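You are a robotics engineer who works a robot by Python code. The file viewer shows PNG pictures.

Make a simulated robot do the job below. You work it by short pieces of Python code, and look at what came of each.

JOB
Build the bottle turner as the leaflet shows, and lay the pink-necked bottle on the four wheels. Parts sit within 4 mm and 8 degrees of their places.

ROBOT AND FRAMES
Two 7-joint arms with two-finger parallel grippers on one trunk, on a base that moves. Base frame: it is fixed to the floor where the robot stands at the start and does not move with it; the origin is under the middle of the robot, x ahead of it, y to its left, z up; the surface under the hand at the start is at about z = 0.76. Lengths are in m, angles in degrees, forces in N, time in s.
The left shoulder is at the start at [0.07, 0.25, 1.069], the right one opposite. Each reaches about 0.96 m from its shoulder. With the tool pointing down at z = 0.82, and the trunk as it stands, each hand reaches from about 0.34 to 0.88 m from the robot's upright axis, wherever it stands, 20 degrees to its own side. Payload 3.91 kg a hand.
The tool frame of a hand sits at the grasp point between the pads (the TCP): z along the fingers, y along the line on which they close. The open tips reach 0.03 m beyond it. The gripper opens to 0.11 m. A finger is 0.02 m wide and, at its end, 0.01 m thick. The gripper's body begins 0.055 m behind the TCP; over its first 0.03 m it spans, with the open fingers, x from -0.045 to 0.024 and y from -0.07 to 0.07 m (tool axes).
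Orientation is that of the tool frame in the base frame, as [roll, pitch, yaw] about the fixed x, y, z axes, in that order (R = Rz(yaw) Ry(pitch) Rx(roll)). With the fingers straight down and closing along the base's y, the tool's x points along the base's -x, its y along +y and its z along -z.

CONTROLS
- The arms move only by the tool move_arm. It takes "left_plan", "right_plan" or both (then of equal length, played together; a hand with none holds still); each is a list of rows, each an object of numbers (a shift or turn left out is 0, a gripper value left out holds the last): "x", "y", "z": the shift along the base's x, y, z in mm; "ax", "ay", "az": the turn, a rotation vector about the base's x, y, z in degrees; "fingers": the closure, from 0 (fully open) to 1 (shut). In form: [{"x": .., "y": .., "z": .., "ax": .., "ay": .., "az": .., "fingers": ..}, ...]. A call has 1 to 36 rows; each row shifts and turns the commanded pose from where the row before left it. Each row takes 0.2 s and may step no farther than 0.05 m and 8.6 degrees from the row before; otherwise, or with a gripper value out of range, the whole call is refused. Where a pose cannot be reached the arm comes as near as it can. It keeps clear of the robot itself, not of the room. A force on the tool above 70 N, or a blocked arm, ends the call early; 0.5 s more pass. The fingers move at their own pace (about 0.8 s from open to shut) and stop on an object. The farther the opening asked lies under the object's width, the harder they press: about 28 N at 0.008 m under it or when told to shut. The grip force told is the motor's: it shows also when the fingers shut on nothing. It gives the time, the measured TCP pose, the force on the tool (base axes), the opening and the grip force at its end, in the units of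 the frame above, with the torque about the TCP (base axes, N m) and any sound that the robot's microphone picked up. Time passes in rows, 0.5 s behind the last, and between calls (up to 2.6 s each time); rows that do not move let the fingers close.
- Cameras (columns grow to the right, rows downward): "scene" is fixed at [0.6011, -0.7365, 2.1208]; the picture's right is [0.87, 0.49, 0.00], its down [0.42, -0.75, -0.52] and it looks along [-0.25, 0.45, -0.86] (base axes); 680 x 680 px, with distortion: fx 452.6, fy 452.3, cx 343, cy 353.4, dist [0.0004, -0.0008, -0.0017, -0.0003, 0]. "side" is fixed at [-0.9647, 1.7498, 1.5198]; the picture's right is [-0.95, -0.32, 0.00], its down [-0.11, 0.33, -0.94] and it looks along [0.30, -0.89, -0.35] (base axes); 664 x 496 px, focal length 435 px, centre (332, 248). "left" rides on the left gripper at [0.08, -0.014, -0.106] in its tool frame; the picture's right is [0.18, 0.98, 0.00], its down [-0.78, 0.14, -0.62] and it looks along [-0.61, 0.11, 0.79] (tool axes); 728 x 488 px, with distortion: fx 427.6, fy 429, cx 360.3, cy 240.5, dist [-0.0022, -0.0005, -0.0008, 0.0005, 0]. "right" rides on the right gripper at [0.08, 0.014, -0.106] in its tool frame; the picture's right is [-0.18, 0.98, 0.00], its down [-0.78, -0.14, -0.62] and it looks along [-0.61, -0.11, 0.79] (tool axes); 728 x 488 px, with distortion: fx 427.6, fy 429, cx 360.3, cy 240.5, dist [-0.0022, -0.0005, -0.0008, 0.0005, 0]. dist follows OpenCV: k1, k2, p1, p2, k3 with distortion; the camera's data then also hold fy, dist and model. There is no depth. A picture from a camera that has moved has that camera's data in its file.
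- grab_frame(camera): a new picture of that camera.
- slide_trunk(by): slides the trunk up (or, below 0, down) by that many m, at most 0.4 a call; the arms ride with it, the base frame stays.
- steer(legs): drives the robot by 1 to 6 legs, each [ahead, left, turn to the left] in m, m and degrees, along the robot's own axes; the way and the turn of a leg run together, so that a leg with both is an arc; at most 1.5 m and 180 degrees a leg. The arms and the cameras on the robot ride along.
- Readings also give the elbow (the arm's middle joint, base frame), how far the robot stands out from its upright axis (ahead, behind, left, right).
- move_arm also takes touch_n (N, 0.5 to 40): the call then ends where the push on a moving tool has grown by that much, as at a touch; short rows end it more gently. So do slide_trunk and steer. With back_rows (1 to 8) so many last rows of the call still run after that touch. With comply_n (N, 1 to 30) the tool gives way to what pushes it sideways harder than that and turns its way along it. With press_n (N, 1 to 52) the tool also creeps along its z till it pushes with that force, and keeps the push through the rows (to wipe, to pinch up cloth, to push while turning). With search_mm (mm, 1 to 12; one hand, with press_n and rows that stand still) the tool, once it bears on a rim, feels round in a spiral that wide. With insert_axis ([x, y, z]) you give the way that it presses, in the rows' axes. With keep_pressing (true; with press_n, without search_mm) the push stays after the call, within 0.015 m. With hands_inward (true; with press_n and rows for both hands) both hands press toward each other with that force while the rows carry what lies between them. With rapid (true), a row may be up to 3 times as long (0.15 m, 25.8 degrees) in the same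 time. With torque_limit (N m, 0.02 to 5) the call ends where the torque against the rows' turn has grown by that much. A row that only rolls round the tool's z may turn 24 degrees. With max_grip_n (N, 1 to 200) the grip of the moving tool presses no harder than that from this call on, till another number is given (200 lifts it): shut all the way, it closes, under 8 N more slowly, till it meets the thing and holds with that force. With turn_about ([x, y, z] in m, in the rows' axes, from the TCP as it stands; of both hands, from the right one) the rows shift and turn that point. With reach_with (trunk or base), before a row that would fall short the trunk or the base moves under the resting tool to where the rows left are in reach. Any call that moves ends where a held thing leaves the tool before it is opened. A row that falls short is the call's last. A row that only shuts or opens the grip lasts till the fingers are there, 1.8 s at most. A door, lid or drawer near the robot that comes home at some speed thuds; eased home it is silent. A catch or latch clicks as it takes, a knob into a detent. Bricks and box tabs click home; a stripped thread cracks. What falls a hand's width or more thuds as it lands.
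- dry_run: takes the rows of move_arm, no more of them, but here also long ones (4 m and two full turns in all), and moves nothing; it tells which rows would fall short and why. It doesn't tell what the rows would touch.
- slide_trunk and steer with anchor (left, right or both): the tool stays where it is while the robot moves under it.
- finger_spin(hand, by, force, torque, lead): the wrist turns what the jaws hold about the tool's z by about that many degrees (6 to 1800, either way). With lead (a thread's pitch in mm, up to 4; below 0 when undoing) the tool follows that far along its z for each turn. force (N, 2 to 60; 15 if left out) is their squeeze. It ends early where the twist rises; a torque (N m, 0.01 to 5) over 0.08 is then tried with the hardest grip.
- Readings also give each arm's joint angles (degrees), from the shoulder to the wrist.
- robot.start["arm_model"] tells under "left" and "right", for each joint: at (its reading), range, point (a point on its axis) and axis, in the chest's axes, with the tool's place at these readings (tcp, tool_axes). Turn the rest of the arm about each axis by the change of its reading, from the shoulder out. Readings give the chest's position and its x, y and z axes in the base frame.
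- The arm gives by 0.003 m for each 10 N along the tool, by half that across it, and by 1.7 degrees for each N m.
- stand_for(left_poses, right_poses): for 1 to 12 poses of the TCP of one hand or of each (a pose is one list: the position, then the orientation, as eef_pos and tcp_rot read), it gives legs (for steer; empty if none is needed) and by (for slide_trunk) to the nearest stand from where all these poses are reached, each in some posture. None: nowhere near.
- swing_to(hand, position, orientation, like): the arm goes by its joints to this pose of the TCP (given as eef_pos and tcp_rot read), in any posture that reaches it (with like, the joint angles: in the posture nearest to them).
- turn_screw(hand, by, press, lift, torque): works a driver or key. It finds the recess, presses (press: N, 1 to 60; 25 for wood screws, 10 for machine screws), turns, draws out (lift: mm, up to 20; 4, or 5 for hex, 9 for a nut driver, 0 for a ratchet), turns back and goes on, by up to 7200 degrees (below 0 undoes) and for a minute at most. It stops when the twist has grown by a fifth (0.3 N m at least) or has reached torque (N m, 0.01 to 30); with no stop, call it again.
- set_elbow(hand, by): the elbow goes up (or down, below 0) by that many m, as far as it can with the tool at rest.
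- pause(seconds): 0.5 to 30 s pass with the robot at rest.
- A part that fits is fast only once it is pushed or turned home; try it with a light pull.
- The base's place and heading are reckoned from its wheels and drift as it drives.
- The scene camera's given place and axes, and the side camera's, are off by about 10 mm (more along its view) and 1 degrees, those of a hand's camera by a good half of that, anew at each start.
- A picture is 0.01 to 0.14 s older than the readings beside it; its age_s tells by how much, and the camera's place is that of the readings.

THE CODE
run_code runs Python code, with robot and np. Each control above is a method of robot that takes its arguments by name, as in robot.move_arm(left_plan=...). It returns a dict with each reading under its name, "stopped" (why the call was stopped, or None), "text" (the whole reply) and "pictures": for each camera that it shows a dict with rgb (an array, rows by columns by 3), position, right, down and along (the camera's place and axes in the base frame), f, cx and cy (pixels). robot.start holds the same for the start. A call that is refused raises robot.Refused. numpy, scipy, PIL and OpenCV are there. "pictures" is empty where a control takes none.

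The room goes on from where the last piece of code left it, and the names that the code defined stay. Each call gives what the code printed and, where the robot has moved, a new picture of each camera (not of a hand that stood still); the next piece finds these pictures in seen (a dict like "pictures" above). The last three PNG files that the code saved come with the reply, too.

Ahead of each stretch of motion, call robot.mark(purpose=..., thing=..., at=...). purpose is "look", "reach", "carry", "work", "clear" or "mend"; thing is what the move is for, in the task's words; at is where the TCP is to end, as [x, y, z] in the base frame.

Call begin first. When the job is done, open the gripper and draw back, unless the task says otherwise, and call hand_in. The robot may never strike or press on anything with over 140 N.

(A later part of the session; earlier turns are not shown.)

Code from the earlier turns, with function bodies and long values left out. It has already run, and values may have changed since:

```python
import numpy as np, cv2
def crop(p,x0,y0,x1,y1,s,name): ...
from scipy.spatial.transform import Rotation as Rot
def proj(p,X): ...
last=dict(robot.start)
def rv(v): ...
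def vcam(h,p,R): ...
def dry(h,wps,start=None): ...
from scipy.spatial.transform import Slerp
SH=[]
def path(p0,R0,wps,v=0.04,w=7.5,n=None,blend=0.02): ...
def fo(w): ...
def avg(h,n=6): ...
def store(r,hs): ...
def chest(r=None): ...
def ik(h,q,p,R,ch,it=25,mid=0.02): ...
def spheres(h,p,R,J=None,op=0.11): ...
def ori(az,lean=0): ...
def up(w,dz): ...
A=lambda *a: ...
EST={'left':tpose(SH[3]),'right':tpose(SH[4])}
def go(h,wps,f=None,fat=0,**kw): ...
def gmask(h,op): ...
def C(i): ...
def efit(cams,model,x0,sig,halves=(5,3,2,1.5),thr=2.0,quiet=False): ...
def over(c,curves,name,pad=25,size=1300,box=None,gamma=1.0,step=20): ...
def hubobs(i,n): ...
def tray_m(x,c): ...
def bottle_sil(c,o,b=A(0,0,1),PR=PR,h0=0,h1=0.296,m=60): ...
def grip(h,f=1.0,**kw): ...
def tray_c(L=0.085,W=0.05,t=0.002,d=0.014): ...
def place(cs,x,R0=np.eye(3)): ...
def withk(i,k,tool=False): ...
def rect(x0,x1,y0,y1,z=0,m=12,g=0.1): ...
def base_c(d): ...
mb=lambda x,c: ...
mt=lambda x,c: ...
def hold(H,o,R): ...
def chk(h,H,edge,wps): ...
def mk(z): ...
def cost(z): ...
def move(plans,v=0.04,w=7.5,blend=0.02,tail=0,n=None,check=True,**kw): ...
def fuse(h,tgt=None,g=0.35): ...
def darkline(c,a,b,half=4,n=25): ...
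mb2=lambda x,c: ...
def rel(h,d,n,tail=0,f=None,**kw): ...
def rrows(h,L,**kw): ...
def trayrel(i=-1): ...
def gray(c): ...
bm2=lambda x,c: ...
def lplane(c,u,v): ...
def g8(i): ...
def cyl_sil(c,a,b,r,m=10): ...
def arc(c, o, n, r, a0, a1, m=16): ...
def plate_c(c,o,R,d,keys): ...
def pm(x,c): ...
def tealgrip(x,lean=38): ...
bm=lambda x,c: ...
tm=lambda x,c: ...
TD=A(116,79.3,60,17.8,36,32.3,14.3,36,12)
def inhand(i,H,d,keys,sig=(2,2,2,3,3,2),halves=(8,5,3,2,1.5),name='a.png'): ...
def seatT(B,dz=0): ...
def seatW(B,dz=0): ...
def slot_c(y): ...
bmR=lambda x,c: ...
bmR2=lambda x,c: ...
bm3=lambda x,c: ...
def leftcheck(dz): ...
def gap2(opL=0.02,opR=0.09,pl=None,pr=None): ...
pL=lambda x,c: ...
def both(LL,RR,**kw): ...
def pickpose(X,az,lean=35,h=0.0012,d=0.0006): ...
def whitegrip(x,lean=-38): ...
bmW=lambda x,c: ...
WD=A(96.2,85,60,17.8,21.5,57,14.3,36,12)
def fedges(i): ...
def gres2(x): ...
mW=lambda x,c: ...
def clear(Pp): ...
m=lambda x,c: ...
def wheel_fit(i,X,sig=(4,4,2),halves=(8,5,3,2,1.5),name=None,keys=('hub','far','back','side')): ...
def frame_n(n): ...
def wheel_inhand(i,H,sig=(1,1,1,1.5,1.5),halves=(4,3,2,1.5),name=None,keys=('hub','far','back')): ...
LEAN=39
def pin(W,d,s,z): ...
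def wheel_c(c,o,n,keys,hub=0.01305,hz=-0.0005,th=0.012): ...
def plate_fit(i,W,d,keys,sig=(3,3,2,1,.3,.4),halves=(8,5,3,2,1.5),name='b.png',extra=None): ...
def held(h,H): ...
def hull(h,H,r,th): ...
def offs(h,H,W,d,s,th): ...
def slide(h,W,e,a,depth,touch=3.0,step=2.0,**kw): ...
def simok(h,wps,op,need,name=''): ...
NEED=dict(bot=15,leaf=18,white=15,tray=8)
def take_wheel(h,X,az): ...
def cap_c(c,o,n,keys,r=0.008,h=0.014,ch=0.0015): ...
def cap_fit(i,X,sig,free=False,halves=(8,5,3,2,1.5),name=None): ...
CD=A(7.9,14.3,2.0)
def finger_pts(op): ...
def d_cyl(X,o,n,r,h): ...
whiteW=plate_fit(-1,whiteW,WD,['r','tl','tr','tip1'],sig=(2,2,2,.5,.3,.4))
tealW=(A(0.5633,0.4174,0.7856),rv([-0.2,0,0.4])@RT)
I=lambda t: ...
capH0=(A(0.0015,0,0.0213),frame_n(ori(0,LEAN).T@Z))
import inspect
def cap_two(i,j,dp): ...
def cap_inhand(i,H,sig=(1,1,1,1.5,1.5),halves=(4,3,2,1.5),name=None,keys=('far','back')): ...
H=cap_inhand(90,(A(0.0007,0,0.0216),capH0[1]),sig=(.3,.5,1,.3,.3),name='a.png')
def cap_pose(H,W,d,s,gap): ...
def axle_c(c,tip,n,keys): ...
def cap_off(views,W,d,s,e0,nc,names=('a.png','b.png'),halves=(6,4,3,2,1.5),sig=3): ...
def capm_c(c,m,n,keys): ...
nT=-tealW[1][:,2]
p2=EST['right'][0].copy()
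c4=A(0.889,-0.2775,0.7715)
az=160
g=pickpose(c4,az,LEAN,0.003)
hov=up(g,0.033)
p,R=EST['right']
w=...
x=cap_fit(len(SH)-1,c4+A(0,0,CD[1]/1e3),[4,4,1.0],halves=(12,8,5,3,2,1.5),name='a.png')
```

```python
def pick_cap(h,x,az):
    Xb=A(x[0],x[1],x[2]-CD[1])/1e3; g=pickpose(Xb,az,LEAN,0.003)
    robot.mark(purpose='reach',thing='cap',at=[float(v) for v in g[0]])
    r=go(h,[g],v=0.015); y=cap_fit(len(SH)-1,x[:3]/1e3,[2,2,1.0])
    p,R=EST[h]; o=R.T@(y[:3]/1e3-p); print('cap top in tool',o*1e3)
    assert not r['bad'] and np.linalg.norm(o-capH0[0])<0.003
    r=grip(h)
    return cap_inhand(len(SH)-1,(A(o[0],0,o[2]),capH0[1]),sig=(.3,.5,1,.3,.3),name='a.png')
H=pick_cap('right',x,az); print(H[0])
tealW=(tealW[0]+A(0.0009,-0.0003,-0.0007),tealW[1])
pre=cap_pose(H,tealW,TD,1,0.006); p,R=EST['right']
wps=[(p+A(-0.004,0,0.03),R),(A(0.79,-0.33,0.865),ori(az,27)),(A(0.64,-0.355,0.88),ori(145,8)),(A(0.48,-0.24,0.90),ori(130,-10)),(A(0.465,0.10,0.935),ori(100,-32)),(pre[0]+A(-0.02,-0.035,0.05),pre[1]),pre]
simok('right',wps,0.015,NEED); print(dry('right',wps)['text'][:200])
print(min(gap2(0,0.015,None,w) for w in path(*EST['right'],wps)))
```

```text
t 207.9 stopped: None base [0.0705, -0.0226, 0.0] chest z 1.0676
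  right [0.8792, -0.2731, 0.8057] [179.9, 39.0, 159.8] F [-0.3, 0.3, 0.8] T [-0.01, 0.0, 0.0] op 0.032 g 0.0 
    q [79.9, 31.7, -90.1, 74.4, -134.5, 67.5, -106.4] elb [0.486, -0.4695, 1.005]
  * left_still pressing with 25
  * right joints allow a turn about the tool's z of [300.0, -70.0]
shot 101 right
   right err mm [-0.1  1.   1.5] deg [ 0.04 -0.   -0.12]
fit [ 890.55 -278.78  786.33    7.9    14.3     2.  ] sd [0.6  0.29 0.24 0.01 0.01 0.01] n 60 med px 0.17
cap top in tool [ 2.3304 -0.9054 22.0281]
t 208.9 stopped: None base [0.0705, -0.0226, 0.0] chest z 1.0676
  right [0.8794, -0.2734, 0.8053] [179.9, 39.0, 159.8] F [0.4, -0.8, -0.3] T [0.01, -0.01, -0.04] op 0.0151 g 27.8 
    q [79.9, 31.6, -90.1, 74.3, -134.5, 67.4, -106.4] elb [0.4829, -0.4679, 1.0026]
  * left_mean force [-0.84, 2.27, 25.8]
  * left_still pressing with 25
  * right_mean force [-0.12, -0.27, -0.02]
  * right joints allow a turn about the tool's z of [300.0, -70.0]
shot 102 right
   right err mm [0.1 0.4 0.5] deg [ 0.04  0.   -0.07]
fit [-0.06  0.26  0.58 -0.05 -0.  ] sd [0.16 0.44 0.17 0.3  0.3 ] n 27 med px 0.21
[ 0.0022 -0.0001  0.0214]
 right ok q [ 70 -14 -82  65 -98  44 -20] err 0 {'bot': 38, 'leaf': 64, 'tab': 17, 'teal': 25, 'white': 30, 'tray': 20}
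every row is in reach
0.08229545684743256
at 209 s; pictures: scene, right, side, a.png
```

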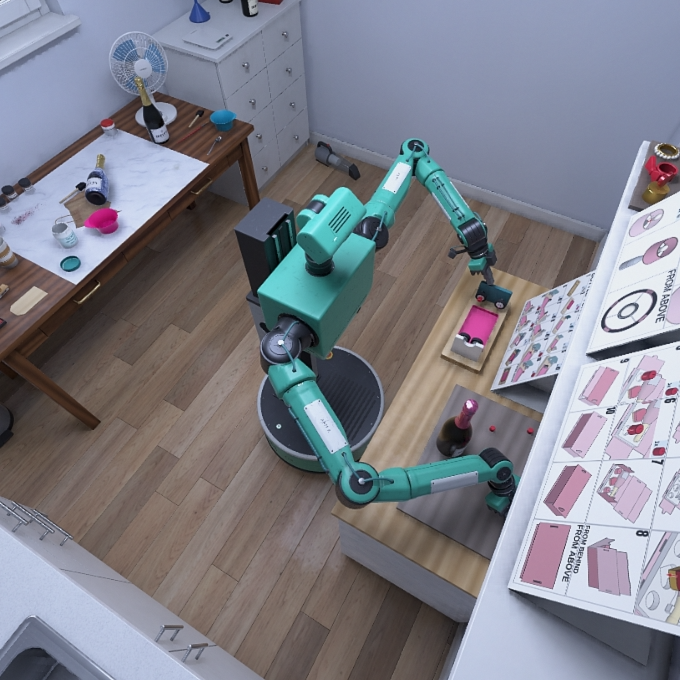

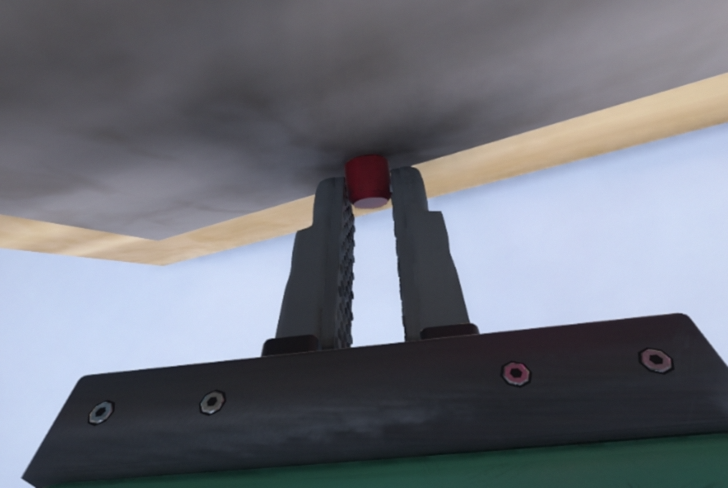

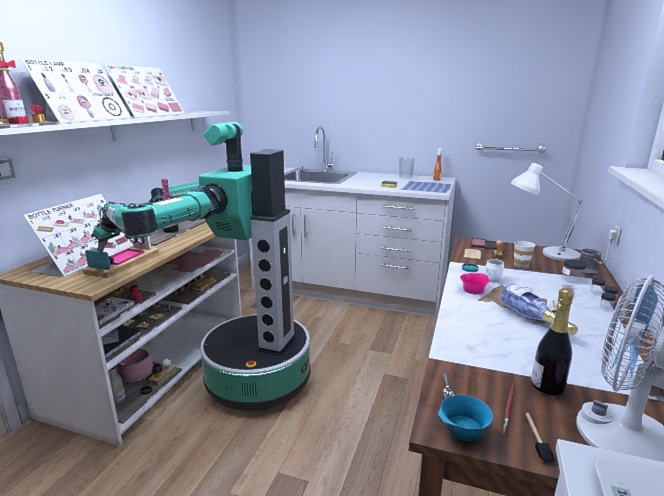

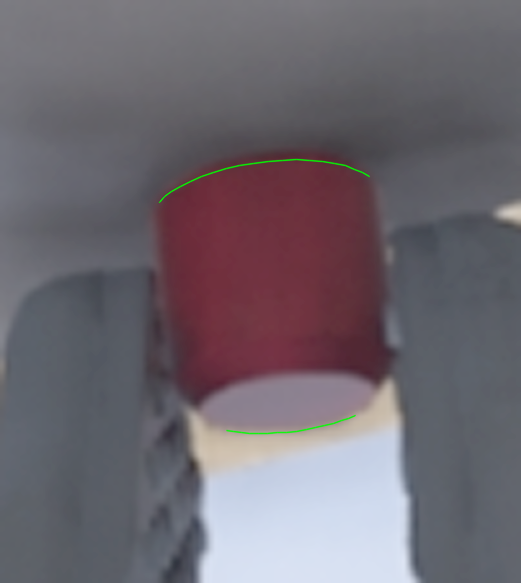

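```python
robot.mark(purpose='carry',thing='cap',at=[float(v) for v in pre[0]])
r=go('right',wps,blend=0.025); iR=len(SH)-1
assert not r['bad']
fuse('left',EST['left']); iL=len(SH)-1
e,a=offs('right',H,tealW,TD,1,CD[1]/1e3)
def cap_off(views,W,d,s,e0,nc,names=('a.png','b.png'),halves=(5,4,3,2,1.5),sig=3,t0=None):
    """views: (shot, axle keys, cap keys); returns mouth - pin tip in the plate frame, mm"""
    cs=[]
    for j,(i,ka,kc) in enumerate(views): c=C(i); c['j']=j; c['ka']=ka; c['kc']=kc; cs.append(c)
    def m(x,c,ka=None,kc=None):
        u=x[3+4*c['j']:7+4*c['j']]; t=pin(W,d,s,0.036)+W[1]@u[:3]/1e3; n=rv([x[-2],0,x[-1]])@W[1][:,2]
        return axle_c(c,t,n,c['ka'] if ka is None else ka)+capm_c(c,t+W[1]@(x[:3]+[0,0,u[3]])/1e3,nc,c['kc'] if kc is None else kc)
    x0=np.r_[e0,np.zeros(4*len(cs)+2)]
    if t0 is not None:
        for j,t in enumerate(t0): x0[3+4*j:3+4*j+len(t)]=t
    x=efit(cs,m,x0,np.r_[[sig]*3,[1.5,1.5,1.5,1.0]*len(cs),.4,.4],halves=halves,thr=1.5)
    for c,nm in zip(cs,names): over(c,m(x,c),nm,size=1000,pad=20,step=0)
    return x
x=cap_off([(iR,['pin','hub','tyre'],['back','far','sm']),(iL,['pin','boss','tyre','rim'],['hole','s0','s1'])],tealW,TD,1,e-[0,0,1],held('right',H)[1][:,2],t0=[(0,0,0,0.5),(1,0.3,1.7,-0.3)])
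```

```text
t 215.6 stopped: None base [0.0705, -0.0227, 0.0] chest z 1.0686
  right [0.6005, 0.3439, 0.8299] [179.9, -50.9, 90.6] F [-0.3, 0.3, -0.3] T [-0.04, 0.02, -0.04] op 0.0151 g 27.7 
    q [69.2, -13.8, -81.2, 65.7, -99.4, 44.5, -19.3] elb [0.5032, -0.1619, 0.9393]
  * left_still pressing with 25
  * right joints allow a turn about the tool's z of [190.0, -150.0]
shot 103 right
   right err mm [-0.8  0.4  0.4] deg [ 0.09 -0.13  0.08]
shot 104 left
   left err mm [-1.   1.   0.4] deg [-0.02  0.09  0.01]
lead face - pin tip (across, up, out) mm [-0.28  0.15  5.87] turn needed [-0.03 -0.   -0.03]
fit [-0.22  0.41  3.35 -0.11 -0.78  1.57  0.54  0.98  0.08  1.27 -0.51  0.25 -0.1 ] sd [0.11 0.17 0.7  0.08 0.39 0.23 0.7  0.96 0.61 0.15 0.7  0.26 0.27] n 178 med px 0.22
at 216 s; pictures: scene, right, side, a.png, b.png
```

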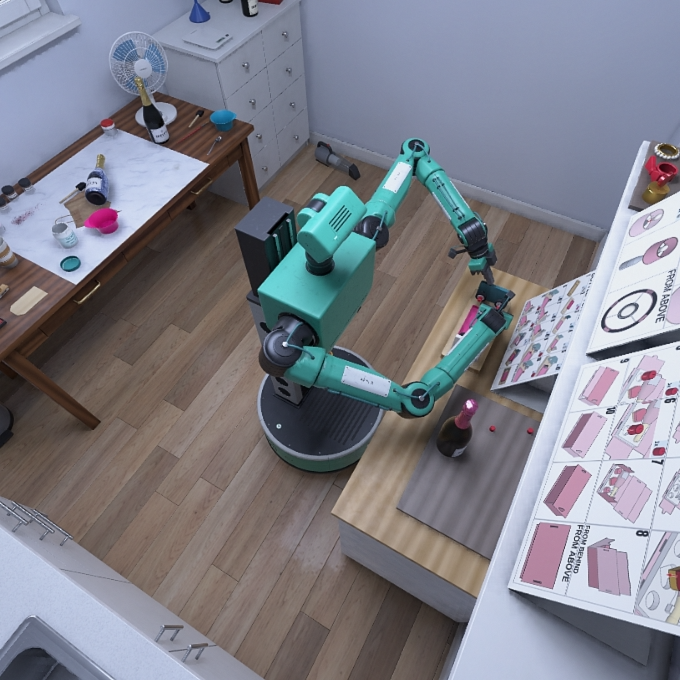

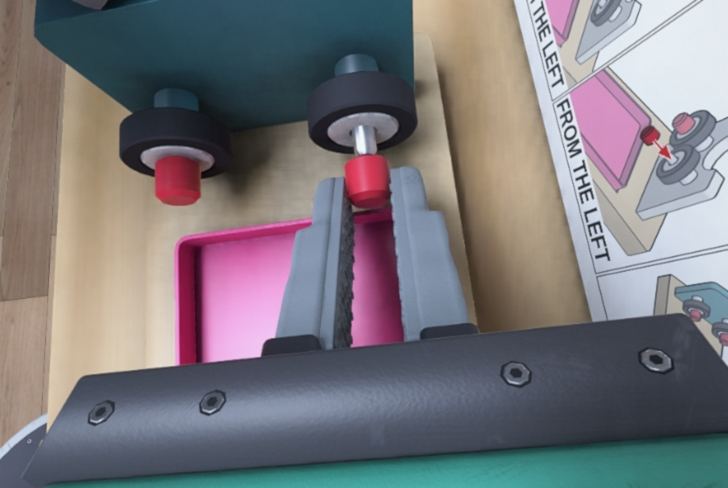

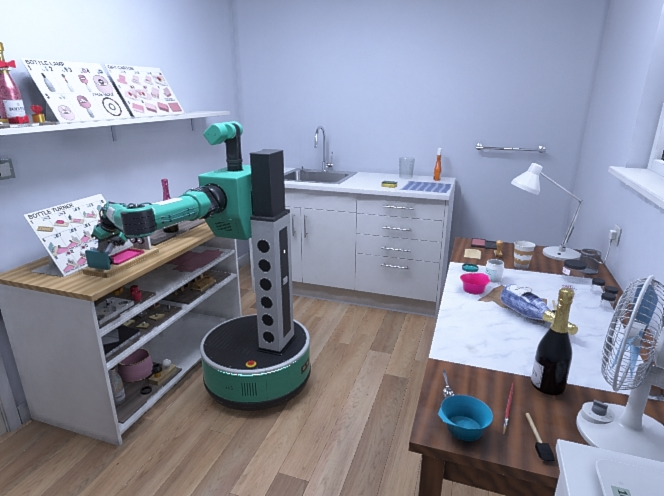

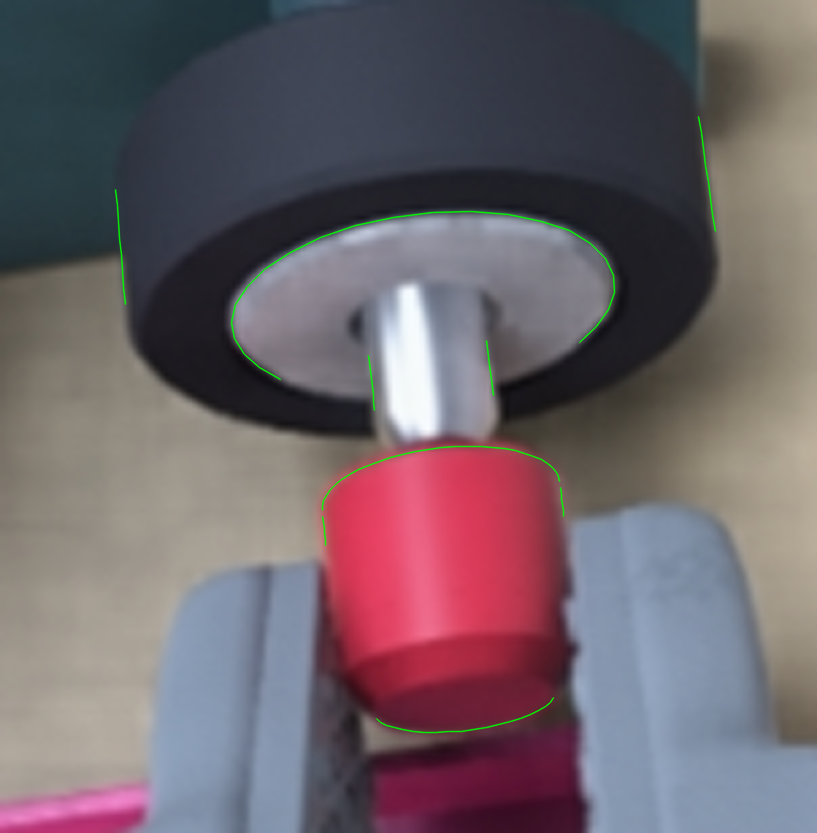

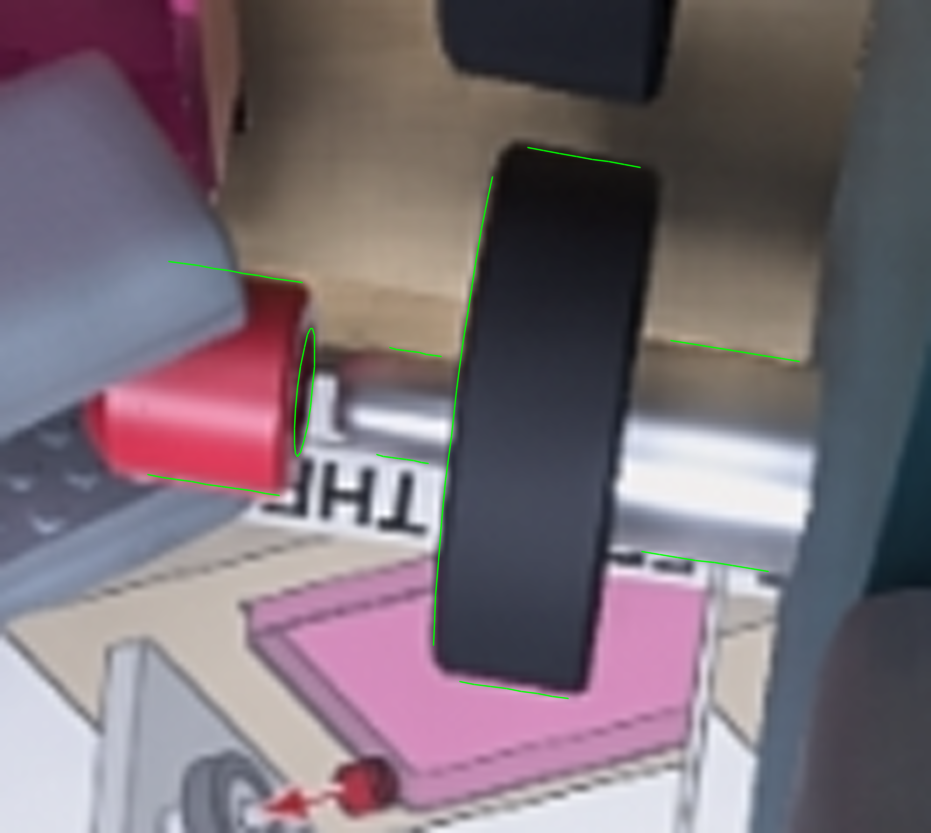

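```python
e=A(-0.22,0.35,3.0); p0=EST['right'][0].copy()
robot.mark(purpose='carry',thing='cap',at=[float(v) for v in p0+nT*0.012])
r=slide('right',tealW,e,A(0,0,0),9.0,touch=4)
went=(EST['right'][0]-p0)@nT*1e3; print('went',went)
if went>8.5:
    p1=EST['right'][0].copy()
    robot.mark(purpose='work',thing='cap',at=[float(v) for v in p1+nT*0.0015])
    r=rrows('right',[(0,0,0)]*5,press_n=15,insert_axis=[float(v) for v in nT]); print('went',(EST['right'][0]-p1)*1e3)
    if 'snap' in str(r.get('heard')):
        p2=EST['right'][0].copy()
        r=rrows('right',[tuple(-nT*2.55)]*3+[(0,0,0)]*2); print('went',(EST['right'][0]-p2)*1e3)
crop(avg('left',4),220,70,400,190,6,'a.png'); crop(SH[-1]['pic'],100,90,440,260,3.5,'b.png')
```

```text
t 217.9 stopped: None base [0.0705, -0.0227, 0.0] chest z 1.0686
  right [0.6008, 0.3554, 0.83] [179.6, -50.8, 90.7] F [-0.7, -3.3, 1.0] T [-0.01, 0.03, 0.0] op 0.0151 g 28.0 
    q [69.3, -15.6, -81.1, 63.1, -98.9, 44.4, -20.3] elb [0.4966, -0.149, 0.9372]
  * left_still pressing with 25
  * right joints allow a turn about the tool's z of [190.0, -150.0]
shot 105 right
   right err mm [ 0.2 -0.   0.6] deg [-0.04 -0.24  0.05]
went 11.983286945395665
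t 219.1 stopped: None base [0.0705, -0.0227, 0.0] chest z 1.0688
  right [0.6001, 0.357, 0.8308] [-180.0, -50.6, 90.7] F [-3.1, -13.7, 2.0] T [-0.09, 0.02, 0.14] op 0.0151 g 28.0 
    q [69.4, -16.2, -81.0, 62.2, -98.5, 44.8, -20.9] elb [0.4942, -0.141, 0.938]
  * left_mean force [0.43, 4.86, 23.5]
  * left_still pressing with 25
  * right_mean force [-3.15, -10.15, 1.61]
  * right joints allow a turn about the tool's z of [190.0, -150.0]
  * heard snap
shot 106 right
went [0.2013 1.4252 0.7596]
t 220.2 stopped: None base [0.0706, -0.0225, 0.0] chest z 1.069
  right [0.5999, 0.3566, 0.8304] [179.7, -50.9, 90.6] F [0.0, 2.2, 1.7] T [0.06, 0.03, 0.02] op 0.0151 g 28.3 
    q [69.2, -15.7, -81.1, 63.0, -98.9, 44.3, -20.5] elb [0.4967, -0.1452, 0.9388]
  * left_mean force [0.11, 1.35, 26.69]
  * left_still pressing with 25
  * right_mean force [0.3, 2.37, 1.16]
  * right joints allow a turn about the tool's z of [190.0, -150.0]
shot 107 right
   right err mm [-0.7  7.5 -0.6] deg [ 0.35 -0.08 -0.25]
went [-0.638  -0.1919 -0.5909]
at 220 s; pictures: scene, right, side, a.png, b.png
```

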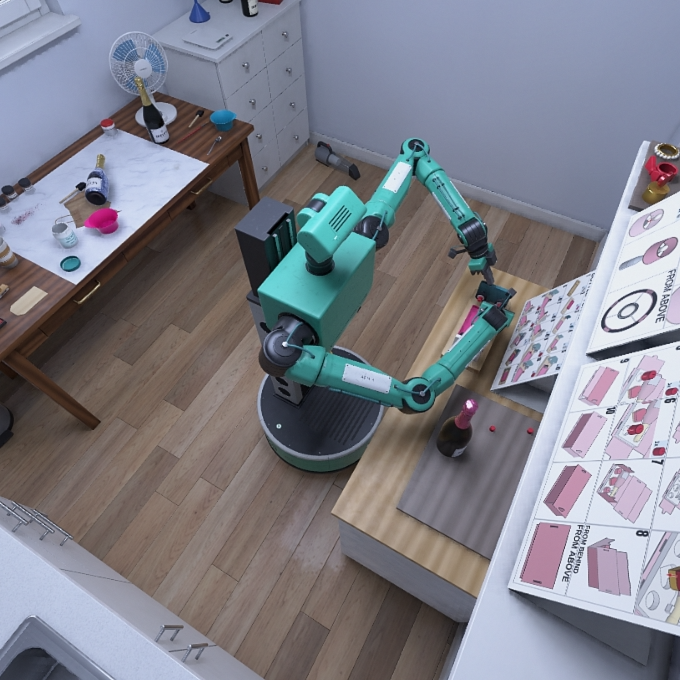

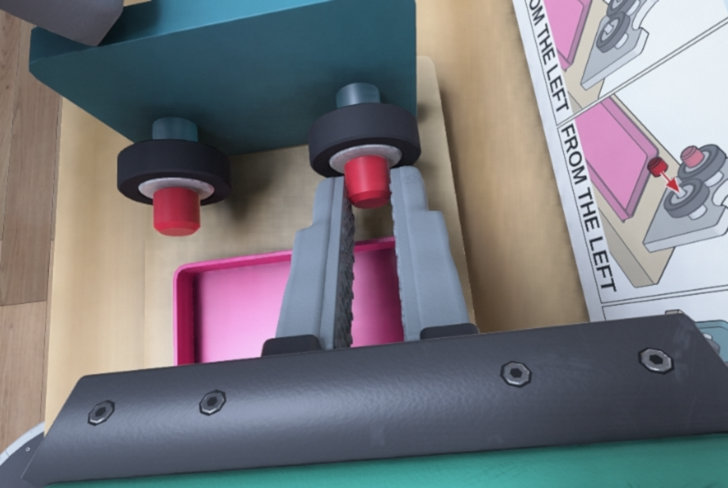

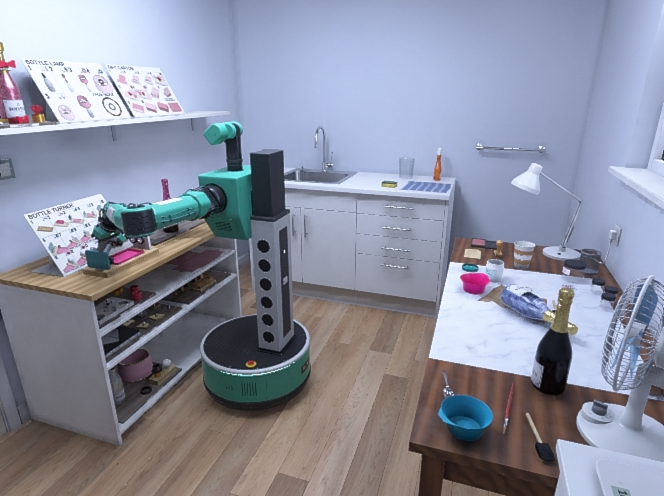

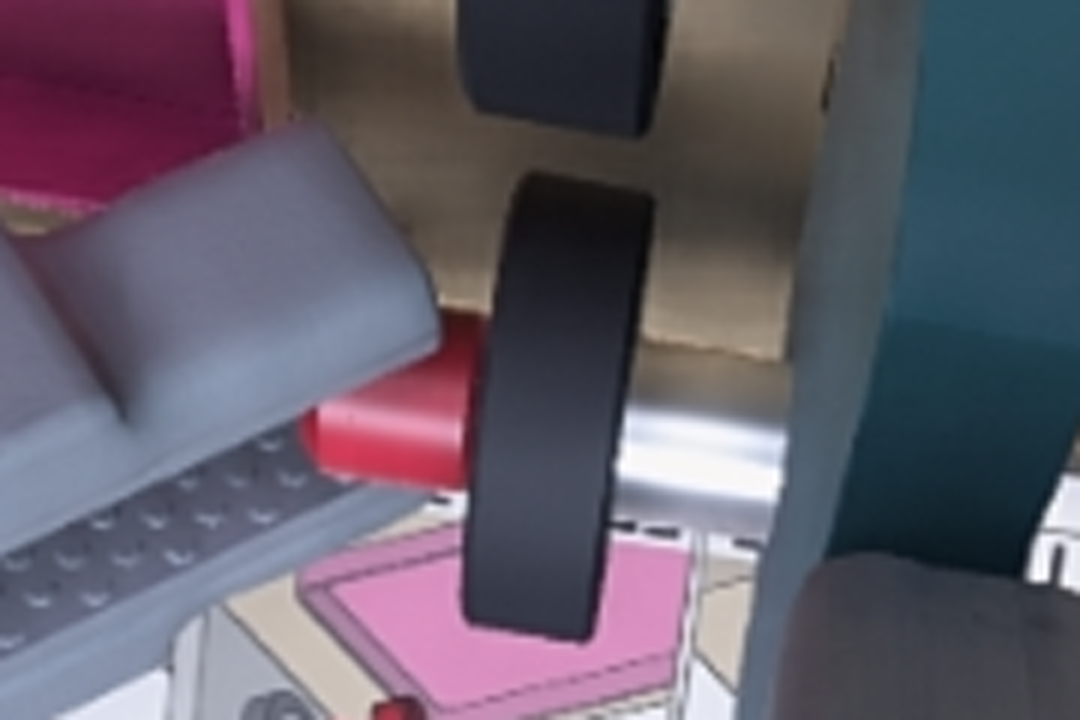

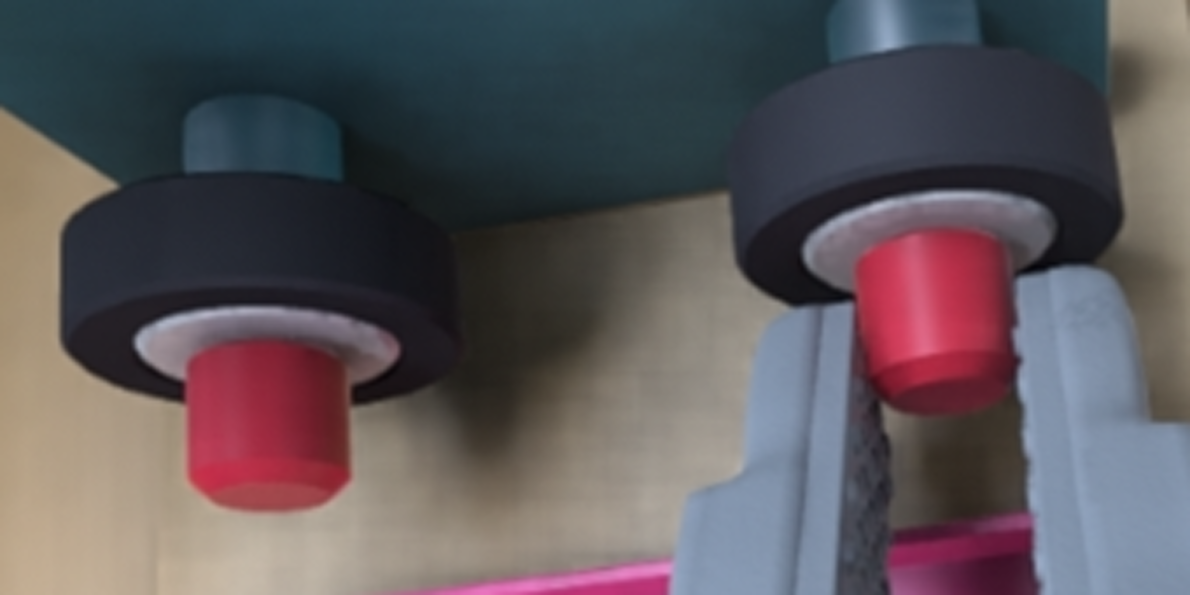

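```python
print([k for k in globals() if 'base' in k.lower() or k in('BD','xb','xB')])
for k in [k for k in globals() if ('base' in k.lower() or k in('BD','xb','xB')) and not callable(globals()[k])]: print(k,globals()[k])
def sweep(h,wps,op,st=None,q=None,v=0.025,w=5,blend=0.02):
    ch=chest(); q=np.array(last[h+'_joint angles'] if q is None else q,float); S=[];me=0;mn={}
    for a,Q in path(*(st or EST[h]),wps,v=v,w=w,blend=blend):
        q,e,J=ik(h,q,a,Q,ch); me=max(me,e); s=spheres(h,a,Q,J,op); S.append(s)
        for k,val in clear(s).items(): mn[k]=min(mn.get(k,9),val)
    return S,q,me,{k:int(val*1e3) for k,val in mn.items()},J
def sgap(a,b): return (np.linalg.norm(a[:,None,:3]-b[None,:,:3],axis=2)-a[:,None,3]-b[None,:,3]).min()
cA=A(0.744,-0.049,0.7718); cB=A(0.850,0.001,0.7718)
pL,RL=EST['left']
for nm,c,azs in(('A',cA,(150,165,180,195,210,225,240)),('B',cB,(150,165,180,195,210,225,240))):
    for az in azs:
        g=pickpose(c,az,LEAN,0.003)
        w=[(pL+A(0,0,0.025),RL),(A(0.56,0.26,0.95),ori(180+(az-180)*.3,33)),(A(0.66,0.04,0.92),ori(180+(az-180)*.7,36)),up(g,0.033),g]
        S,q,me,mn,J=sweep('left',w,0.032); print(nm,az,np.round(q).astype(int),round(me*1e3),mn,np.round(J[3],2),np.round(J[5],2))
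```

```text
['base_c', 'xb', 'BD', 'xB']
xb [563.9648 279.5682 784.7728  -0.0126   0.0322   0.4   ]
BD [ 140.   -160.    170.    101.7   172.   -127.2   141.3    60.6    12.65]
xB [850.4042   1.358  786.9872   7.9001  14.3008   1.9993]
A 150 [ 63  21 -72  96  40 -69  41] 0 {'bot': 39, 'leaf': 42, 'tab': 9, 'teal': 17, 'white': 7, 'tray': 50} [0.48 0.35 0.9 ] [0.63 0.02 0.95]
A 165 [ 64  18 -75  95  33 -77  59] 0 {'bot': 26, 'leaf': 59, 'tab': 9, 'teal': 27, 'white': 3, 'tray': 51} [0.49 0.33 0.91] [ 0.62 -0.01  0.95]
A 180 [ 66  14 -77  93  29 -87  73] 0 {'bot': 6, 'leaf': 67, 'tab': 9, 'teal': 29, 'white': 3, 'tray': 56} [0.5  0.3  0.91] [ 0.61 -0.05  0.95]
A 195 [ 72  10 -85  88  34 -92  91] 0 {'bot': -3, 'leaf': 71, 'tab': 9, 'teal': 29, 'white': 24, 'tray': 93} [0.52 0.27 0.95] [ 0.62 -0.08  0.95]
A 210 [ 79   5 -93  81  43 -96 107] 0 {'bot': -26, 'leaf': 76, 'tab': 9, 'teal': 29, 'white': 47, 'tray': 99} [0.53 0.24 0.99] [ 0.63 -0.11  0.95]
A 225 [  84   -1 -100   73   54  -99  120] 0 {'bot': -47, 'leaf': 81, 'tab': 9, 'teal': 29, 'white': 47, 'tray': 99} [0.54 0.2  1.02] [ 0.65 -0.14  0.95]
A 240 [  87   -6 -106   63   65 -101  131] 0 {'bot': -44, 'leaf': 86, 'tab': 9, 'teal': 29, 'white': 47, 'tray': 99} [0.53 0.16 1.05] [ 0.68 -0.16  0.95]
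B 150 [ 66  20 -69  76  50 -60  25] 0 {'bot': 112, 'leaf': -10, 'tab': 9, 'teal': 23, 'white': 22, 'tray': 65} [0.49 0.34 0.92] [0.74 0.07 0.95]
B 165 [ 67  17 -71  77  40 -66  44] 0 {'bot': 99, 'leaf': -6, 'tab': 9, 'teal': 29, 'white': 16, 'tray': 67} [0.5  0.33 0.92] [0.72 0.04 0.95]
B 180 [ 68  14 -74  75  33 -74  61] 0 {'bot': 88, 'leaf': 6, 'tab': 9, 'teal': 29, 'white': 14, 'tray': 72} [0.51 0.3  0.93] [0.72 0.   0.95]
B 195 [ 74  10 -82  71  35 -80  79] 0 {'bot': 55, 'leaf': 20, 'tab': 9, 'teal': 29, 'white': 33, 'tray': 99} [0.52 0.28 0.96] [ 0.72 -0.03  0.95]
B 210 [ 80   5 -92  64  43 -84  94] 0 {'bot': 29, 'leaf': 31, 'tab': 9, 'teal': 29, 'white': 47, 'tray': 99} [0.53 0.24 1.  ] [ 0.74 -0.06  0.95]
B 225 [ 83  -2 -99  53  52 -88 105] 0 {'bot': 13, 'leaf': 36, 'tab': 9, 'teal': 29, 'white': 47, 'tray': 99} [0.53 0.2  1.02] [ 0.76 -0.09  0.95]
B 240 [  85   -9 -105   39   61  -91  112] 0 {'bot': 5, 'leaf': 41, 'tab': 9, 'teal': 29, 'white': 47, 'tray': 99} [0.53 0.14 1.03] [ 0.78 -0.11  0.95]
at 220 s; pictures: none, as the robot has not moved
```

```python
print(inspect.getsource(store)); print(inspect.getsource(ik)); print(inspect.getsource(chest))
t=dry('left',w); print({k:v for k,v in t.items() if k!='pictures'})
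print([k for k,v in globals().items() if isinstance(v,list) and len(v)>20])
```

```text
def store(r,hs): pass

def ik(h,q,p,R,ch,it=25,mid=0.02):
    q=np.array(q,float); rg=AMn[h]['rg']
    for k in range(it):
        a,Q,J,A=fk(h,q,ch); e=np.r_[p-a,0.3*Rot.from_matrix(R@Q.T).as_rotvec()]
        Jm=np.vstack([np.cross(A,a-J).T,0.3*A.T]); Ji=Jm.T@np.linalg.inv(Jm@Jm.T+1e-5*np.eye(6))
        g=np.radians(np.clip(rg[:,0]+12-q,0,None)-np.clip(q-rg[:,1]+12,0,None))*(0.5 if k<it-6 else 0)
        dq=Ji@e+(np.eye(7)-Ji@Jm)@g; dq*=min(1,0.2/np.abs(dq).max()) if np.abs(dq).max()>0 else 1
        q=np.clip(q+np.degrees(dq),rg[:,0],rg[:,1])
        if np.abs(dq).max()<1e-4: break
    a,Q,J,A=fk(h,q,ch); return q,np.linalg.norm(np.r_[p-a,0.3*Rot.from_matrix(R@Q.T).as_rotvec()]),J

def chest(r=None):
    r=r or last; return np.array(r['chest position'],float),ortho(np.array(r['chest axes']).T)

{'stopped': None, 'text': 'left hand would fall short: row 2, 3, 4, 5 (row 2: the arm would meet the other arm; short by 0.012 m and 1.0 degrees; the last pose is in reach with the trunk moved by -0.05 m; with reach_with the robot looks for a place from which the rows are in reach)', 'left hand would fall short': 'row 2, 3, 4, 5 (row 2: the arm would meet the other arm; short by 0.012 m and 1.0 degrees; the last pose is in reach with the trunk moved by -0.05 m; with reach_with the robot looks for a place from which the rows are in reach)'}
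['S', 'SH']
at 220 s; pictures: scene, side
```

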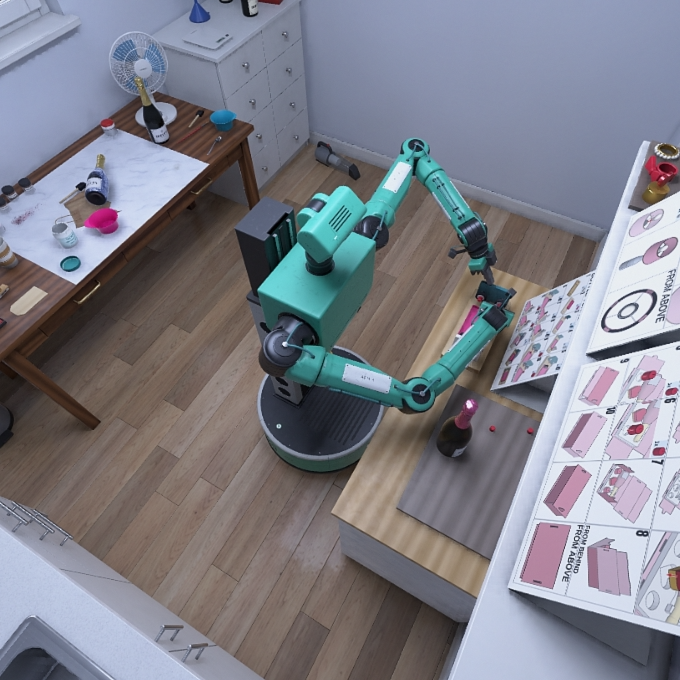

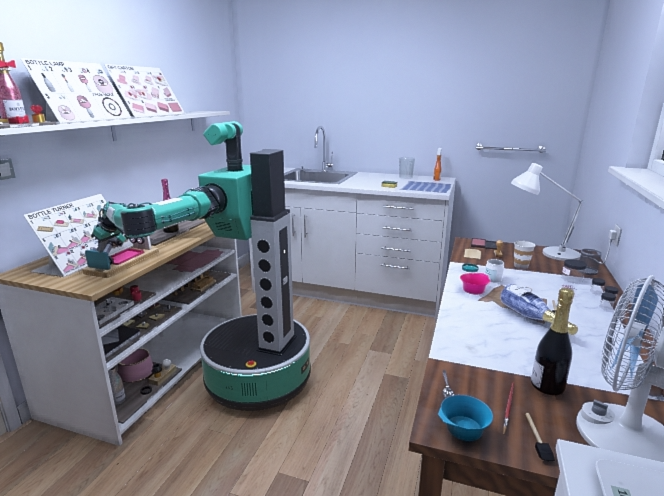

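```python
HL=capH0
def left_tour(azA,azB,m1,m2,order='AB',verbose=True):
    S=[];q=None;st=EST['left'];res=[]
    for k,(nm,s) in enumerate(zip(order,(-1,1))):
        c,az=(cA,azA) if nm=='A' else (cB,azB); g=pickpose(c,az,LEAN,0.003); pre=cap_pose(HL,whiteW,WD,s,0.005); fin=cap_pose(HL,whiteW,WD,s,-0.009)
        mid=A(0.68,0.02,0.92) if nm=='A' else A(0.70,0.02,0.93)
        ex=[] if nm=='A' else [(A(0.79,-0.01,0.88),ori(az+3,35))]
        if k==0: w=[(st[0]+A(0,0,0.025),st[1]),(A(0.555,0.25,0.965),ori(*m1)),(mid,ori(*m2))]+ex+[up(g,0.033),g]
        else: w=[(st[0]+A(0,0.018,0.004),st[1]),(st[0]+A(0,0.045,0.055),st[1]),(A(0.585,0.16,0.96),ori(242,-10)),(mid,ori((242+2*az)/3,22))]+ex+[up(g,0.033),g]
        s1,q,me,mn,J=sweep('left',w,0.032,st,q); S+=s1; res.append(w)
        if verbose: print(' to',nm,np.round(q).astype(int),round(me*1e3),mn,np.round(J[3],2))
        w=[up(g,0.033)]+ex+[(mid,ori((242+2*az)/3,22)),(A(0.585,0.16,0.96),ori(242,-10)),(pre[0]+A(0,0.03,0.05),pre[1]),pre,fin]
        s1,q,me,mn,J=sweep('left',w,0.015,g,q); S+=s1; st=fin; res.append(w)
        if verbose: print(' in',s,np.round(q).astype(int),round(me*1e3),mn,np.round(J[3],2))
    return S,q,st,res
for a in[(160,205,(195,15),(180,22),'AB'),(160,205,(200,5),(180,18),'AB'),(160,205,(190,25),(200,28),'BA'),(160,205,(195,15),(205,25),'BA')]:
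    print(a); S,q,st,res=left_tour(*a)
```

```text
(160, 205, (195, 15), (180, 22), 'AB')
 to A [ 73  20 -86  96  41 -68  61] 0 {'bot': 31, 'leaf': 53, 'tab': 9, 'teal': 29, 'white': 32, 'tray': 99} [0.5  0.35 0.96]
 in -1 [ 52  66 -57 109 118 -62 119] 0 {'bot': 32, 'leaf': 55, 'tab': 18, 'teal': 57, 'white': 10, 'tray': 45} [0.29 0.58 0.96]
 to B [ 84   6 -99  66  49 -78  94] 0 {'bot': 21, 'leaf': 40, 'tab': 9, 'teal': 62, 'white': 19, 'tray': 50} [0.54 0.25 1.03]
 in 1 [ 54  72 -63 117 120 -56 118] 0 {'bot': 21, 'leaf': 40, 'tab': 18, 'teal': 66, 'white': 10, 'tray': 45} [0.26 0.6  0.99]
(160, 205, (200, 5), (180, 18), 'AB')
 to A [ 76  21 -89  96  42 -67  63] 0 {'bot': 31, 'leaf': 53, 'tab': 9, 'teal': 29, 'white': 39, 'tray': 99} [0.51 0.35 0.97]
 in -1 [ 52  66 -57 109 118 -62 119] 0 {'bot': 32, 'leaf': 55, 'tab': 18, 'teal': 57, 'white': 10, 'tray': 45} [0.29 0.58 0.96]
 to B [ 84   6 -99  66  49 -78  94] 0 {'bot': 21, 'leaf': 40, 'tab': 9, 'teal': 62, 'white': 19, 'tray': 50} [0.54 0.25 1.03]
 in 1 [ 54  72 -63 117 120 -56 118] 0 {'bot': 21, 'leaf': 40, 'tab': 18, 'teal': 66, 'white': 10, 'tray': 45} [0.26 0.6  0.99]
(160, 205, (190, 25), (200, 28), 'BA')
 to B [ 78   7 -90  66  41 -83  90] 0 {'bot': 22, 'leaf': 40, 'tab': 9, 'teal': 29, 'white': 51, 'tray': 99} [0.53 0.25 0.99]
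 in -1 [ 55  66 -62 109 120 -60 118] 0 {'bot': 21, 'leaf': 40, 'tab': 18, 'teal': 61, 'white': 10, 'tray': 45} [0.29 0.59 0.98]
 to A [ 78  20 -93  96  43 -65  66] 0 {'bot': 31, 'leaf': 53, 'tab': 9, 'teal': 65, 'white': 19, 'tray': 50} [0.51 0.35 0.99]
 in 1 [ 51  71 -60 117 119 -57 119] 0 {'bot': 32, 'leaf': 55, 'tab': 18, 'teal': 66, 'white': 10, 'tray': 45} [0.26 0.6  0.99]
(160, 205, (195, 15), (205, 25), 'BA')
 to B [ 81   7 -93  66  44 -81  91] 0 {'bot': 22, 'leaf': 40, 'tab': 9, 'teal': 29, 'white': 59, 'tray': 99} [0.53 0.25 1.  ]
 in -1 [ 55  66 -62 109 120 -60 118] 0 {'bot': 21, 'leaf': 40, 'tab': 18, 'teal': 61, 'white': 10, 'tray': 45} [0.29 0.59 0.98]
 to A [ 78  20 -93  96  43 -65  66] 0 {'bot': 31, 'leaf': 53, 'tab': 9, 'teal': 65, 'white': 19, 'tray': 50} [0.51 0.35 0.99]
 in 1 [ 51  71 -60 117 119 -57 119] 0 {'bot': 32, 'leaf': 55, 'tab': 18, 'teal': 66, 'white': 10, 'tray': 45} [0.26 0.6  0.99]
at 220 s; pictures: none, as the robot has not moved
```

```python
S,qLend,stLend,res=left_tour(160,203,(190,25),(200,28),'BA',False); SS=np.vstack(S)
pR,RR_=EST['right']; FP=finger_pts(0.0); out=[]
def tip_pose(X,R):
    P=FP@R.T; lo=P[P[:,2]<P[:,2].min()+0.0008].mean(0); lo[2]=P[:,2].min(); return (np.array(X)-lo,R)
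def in_view(h,g,X):
    c=vcam(h,*g); uv=proj(c,X); M=gmask(h,0.0); ok=[]
    for (u,v),Xi in zip(uv,X):
        ok.append(bool((Xi-c['position'])@c['along']>0 and 15<u<713 and 15<v<473 and not M[max(0,int(v)-15):int(v)+15,max(0,int(u)-15):int(u)+15].any()))
    return ok
tips=np.array([pin(whiteW,WD,s,0.038) for s in(-1,1)])
import time; t0=time.time()
for X in[(0.504,0.133,0.7853)]:
  for head in(0,20,40,60):          # azimuth the tool points to
    for tilt in(30,45,60):
      for roll in(0,90,180,270):
        R=ori(head,-tilt)@rv([0,0,-roll]); g=tip_pose(X,R)
        w=[(pR+A(0,-0.018,0.004),RR_),(pR+A(-0.015,-0.05,0.05),RR_),(A(0.47,0.15,0.92),Slerp([0,1],Rot.from_matrix([RR_,R]))(0.55).as_matrix()),(g[0]+A(-0.012,0,0.025),R),g]
        s1,q,me,mn,J=sweep('right',w,0.0,v=0.04,w=7)
        if me<0.002: print(head,tilt,roll,np.round(q).astype(int),mn,'gap',int(sgap(s1[-1],SS)*1e3),in_view('right',g,tips),np.round(J[3],2))
print(time.time()-t0)
```

```text
0 30 0 [  77   -5  -94  107 -131  102  109] {'bot': 40, 'leaf': 69, 'tab': 21, 'teal': 26, 'white': 7, 'tray': 27} gap -5 [False, True] [ 0.52 -0.22  0.98]
0 30 90 [  93   -8 -105  107 -119   87   29] {'bot': 40, 'leaf': 70, 'tab': 18, 'teal': 27, 'white': 5, 'tray': 27} gap 3 [False, False] [ 0.53 -0.2   1.09]
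0 30 180 [ 100  -10 -111  107 -114   80  -57] {'bot': 38, 'leaf': 69, 'tab': 21, 'teal': 27, 'white': 7, 'tray': 27} gap 3 [False, False] [ 0.52 -0.18  1.13]
0 45 0 [  85  -10 -106  110 -138  102  122] {'bot': 40, 'leaf': 69, 'tab': 19, 'teal': 26, 'white': 14, 'tray': 27} gap 18 [False, True] [ 0.53 -0.18  1.03]
0 45 90 [  91  -12 -109  110 -133   97   36] {'bot': 40, 'leaf': 70, 'tab': 13, 'teal': 27, 'white': 12, 'tray': 27} gap 23 [False, False] [ 0.53 -0.17  1.07]
0 45 180 [  93  -13 -111  110 -131   95  -52] {'bot': 40, 'leaf': 70, 'tab': 19, 'teal': 27, 'white': 14, 'tray': 27} gap 25 [True, True] [ 0.52 -0.17  1.09]
0 60 0 [  90  -17 -116  110 -144  107  133] {'bot': 40, 'leaf': 69, 'tab': 14, 'teal': 26, 'white': 21, 'tray': 27} gap 31 [False, True] [ 0.52 -0.14  1.06]
0 60 90 [  90  -17 -116  110 -144  107   43] {'bot': 40, 'leaf': 69, 'tab': 7, 'teal': 26, 'white': 19, 'tray': 27} gap 31 [False, False] [ 0.52 -0.14  1.06]
0 60 180 [  90  -17 -116  110 -144  107  -47] {'bot': 40, 'leaf': 69, 'tab': 14, 'teal': 26, 'white': 21, 'tray': 27} gap 31 [True, True] [ 0.52 -0.14  1.06]
20 30 0 [  72    0  -90  111 -137   95   88] {'bot': 40, 'leaf': 69, 'tab': 21, 'teal': 27, 'white': 10, 'tray': 27} gap -12 [False, True] [ 0.52 -0.25  0.95]
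20 30 90 [  92   -3 -105  111 -124   79   11] {'bot': 40, 'leaf': 70, 'tab': 18, 'teal': 27, 'white': 5, 'tray': 27} gap 12 [True, True] [ 0.54 -0.23  1.08]
20 30 180 [  99   -5 -110  111 -121   72  -74] {'bot': 38, 'leaf': 69, 'tab': 21, 'teal': 27, 'white': 10, 'tray': 27} gap 13 [False, False] [ 0.53 -0.22  1.13]
20 30 270 [  55   -2  -77  111 -151  106  162] {'bot': 39, 'leaf': 70, 'tab': 2, 'teal': 27, 'white': 5, 'tray': 27} gap 12 [True, True] [ 0.47 -0.24  0.84]
20 45 0 [  74    0  -99  117 -152   95   97] {'bot': 40, 'leaf': 69, 'tab': 19, 'teal': 26, 'white': 18, 'tray': 27} gap 15 [False, False] [ 0.52 -0.25  0.96]
20 45 90 [  92   -5 -111  117 -142   85   23] {'bot': 40, 'leaf': 69, 'tab': 13, 'teal': 26, 'white': 13, 'tray': 27} gap 41 [True, True] [ 0.54 -0.22  1.08]
20 45 180 [ 104  -11 -119  117 -136   75  -56] {'bot': 39, 'leaf': 69, 'tab': 19, 'teal': 27, 'white': 18, 'tray': 27} gap 50 [False, True] [ 0.52 -0.18  1.16]
20 45 270 [  58    1  -88  117 -164  102  170] {'bot': 38, 'leaf': 70, 'tab': 9, 'teal': 27, 'white': 13, 'tray': 27} gap 52 [True, True] [ 0.48 -0.26  0.86]
20 60 0 [  98  -13 -122  119 -154   90  130] {'bot': 40, 'leaf': 69, 'tab': 14, 'teal': 26, 'white': 24, 'tray': 27} gap 48 [False, False] [ 0.52 -0.17  1.11]
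20 60 90 [  98  -13 -122  119 -154   90   40] {'bot': 40, 'leaf': 69, 'tab': 6, 'teal': 26, 'white': 21, 'tray': 27} gap 53 [True, False] [ 0.52 -0.17  1.11]
20 60 180 [  98  -13 -122  119 -154   90  -50] {'bot': 40, 'leaf': 69, 'tab': 14, 'teal': 27, 'white': 24, 'tray': 27} gap 53 [False, True] [ 0.52 -0.17  1.11]
40 30 0 [  75    5  -91  114 -133   82   69] {'bot': 40, 'leaf': 69, 'tab': 21, 'teal': 27, 'white': 12, 'tray': 27} gap -18 [False, False] [ 0.52 -0.29  0.96]
40 30 90 [  90    3 -104  114 -126   69   -9] {'bot': 40, 'leaf': 69, 'tab': 18, 'teal': 26, 'white': 5, 'tray': 26} gap 11 [True, True] [ 0.54 -0.27  1.07]
40 30 180 [  96    1 -109  114 -124   64  -95] {'bot': 38, 'leaf': 69, 'tab': 21, 'teal': 27, 'white': 12, 'tray': 27} gap 11 [False, False] [ 0.54 -0.26  1.11]
40 30 270 [  48    0  -69  114 -151  101  136] {'bot': 39, 'leaf': 69, 'tab': -35, 'teal': 26, 'white': 5, 'tray': 27} gap 11 [True, True] [ 0.44 -0.26  0.81]
40 45 0 [  70    8  -95  120 -154   80   75] {'bot': 39, 'leaf': 69, 'tab': 19, 'teal': 26, 'white': 20, 'tray': 27} gap 13 [False, False] [ 0.51 -0.31  0.94]
40 45 90 [  88    5 -109  120 -149   70    3] {'bot': 40, 'leaf': 69, 'tab': 13, 'teal': 26, 'white': 14, 'tray': 27} gap 47 [True, True] [ 0.54 -0.29  1.05]
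40 45 180 [ 100   -1 -118  120 -147   63  -74] {'bot': 39, 'leaf': 69, 'tab': 19, 'teal': 27, 'white': 20, 'tray': 27} gap 54 [False, False] [ 0.53 -0.25  1.13]
40 45 270 [  66    9  -92  120 -155   82  161] {'bot': 38, 'leaf': 69, 'tab': -3, 'teal': 27, 'white': 14, 'tray': 27} gap 47 [True, True] [ 0.5  -0.31  0.91]
60 30 0 [  76    9  -92  113 -126   71   48] {'bot': 39, 'leaf': 69, 'tab': 21, 'teal': 26, 'white': 12, 'tray': 27} gap -21 [False, False] [ 0.52 -0.32  0.98]
60 30 90 [  88    8 -102  113 -122   60  -35] {'bot': 39, 'leaf': 69, 'tab': 18, 'teal': 26, 'white': 5, 'tray': 27} gap 0 [True, True] [ 0.54 -0.31  1.05]
60 30 180 [  92    7 -105  113 -120   57 -122] {'bot': 37, 'leaf': 70, 'tab': 21, 'teal': 27, 'white': 12, 'tray': 27} gap 0 [False, False] [ 0.54 -0.3   1.08]
60 30 270 [  55    6  -73  113 -136   88  122] {'bot': 39, 'leaf': 70, 'tab': 3, 'teal': 27, 'white': 5, 'tray': 27} gap 0 [True, True] [ 0.47 -0.3   0.85]
60 45 0 [  67   15  -90  120 -145   64   50] {'bot': 39, 'leaf': 69, 'tab': 19, 'teal': 26, 'white': 20, 'tray': 27} gap 10 [False, False] [ 0.5  -0.36  0.92]
60 45 90 [  84   13 -105  120 -145   54  -23] {'bot': 40, 'leaf': 69, 'tab': 13, 'teal': 27, 'white': 14, 'tray': 27} gap 40 [True, True] [ 0.53 -0.34  1.02]
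60 45 180 [  95    9 -115  120 -147   47 -100] {'bot': 39, 'leaf': 69, 'tab': 19, 'teal': 26, 'white': 20, 'tray': 27} gap 47 [False, False] [ 0.54 -0.32  1.1 ]
60 45 270 [  43   10  -68  120 -150   78  117] {'bot': 38, 'leaf': 69, 'tab': -50, 'teal': 26, 'white': 14, 'tray': 27} gap 11 [True, True] [ 0.42 -0.33  0.79]
60 60 0 [  43   18  -75  123 -162   58   35] {'bot': 39, 'leaf': 69, 'tab': -38, 'teal': 26, 'white': 25, 'tray': 27} gap 31 [False, False] [ 0.41 -0.38  0.79]
60 60 90 [  50   19  -81  123 -163   56  -47] {'bot': 39, 'leaf': 69, 'tab': -17, 'teal': 26, 'white': 22, 'tray': 27} gap 61 [True, True] [ 0.43 -0.39  0.82]
60 60 180 [  50   20  -82  123 -164   56 -136] {'bot': 40, 'leaf': 69, 'tab': -15, 'teal': 27, 'white': 26, 'tray': 27} gap 55 [False, False] [ 0.43 -0.39  0.83]
60 60 270 [  29   13  -62  123 -161   63  109] {'bot': 37, 'leaf': 70, 'tab': -43, 'teal': 27, 'white': 18, 'tray': 27} gap 33 [True, True] [ 0.34 -0.35  0.73]
2.4631383419036865
at 220 s; pictures: none, as the robot has not moved
```

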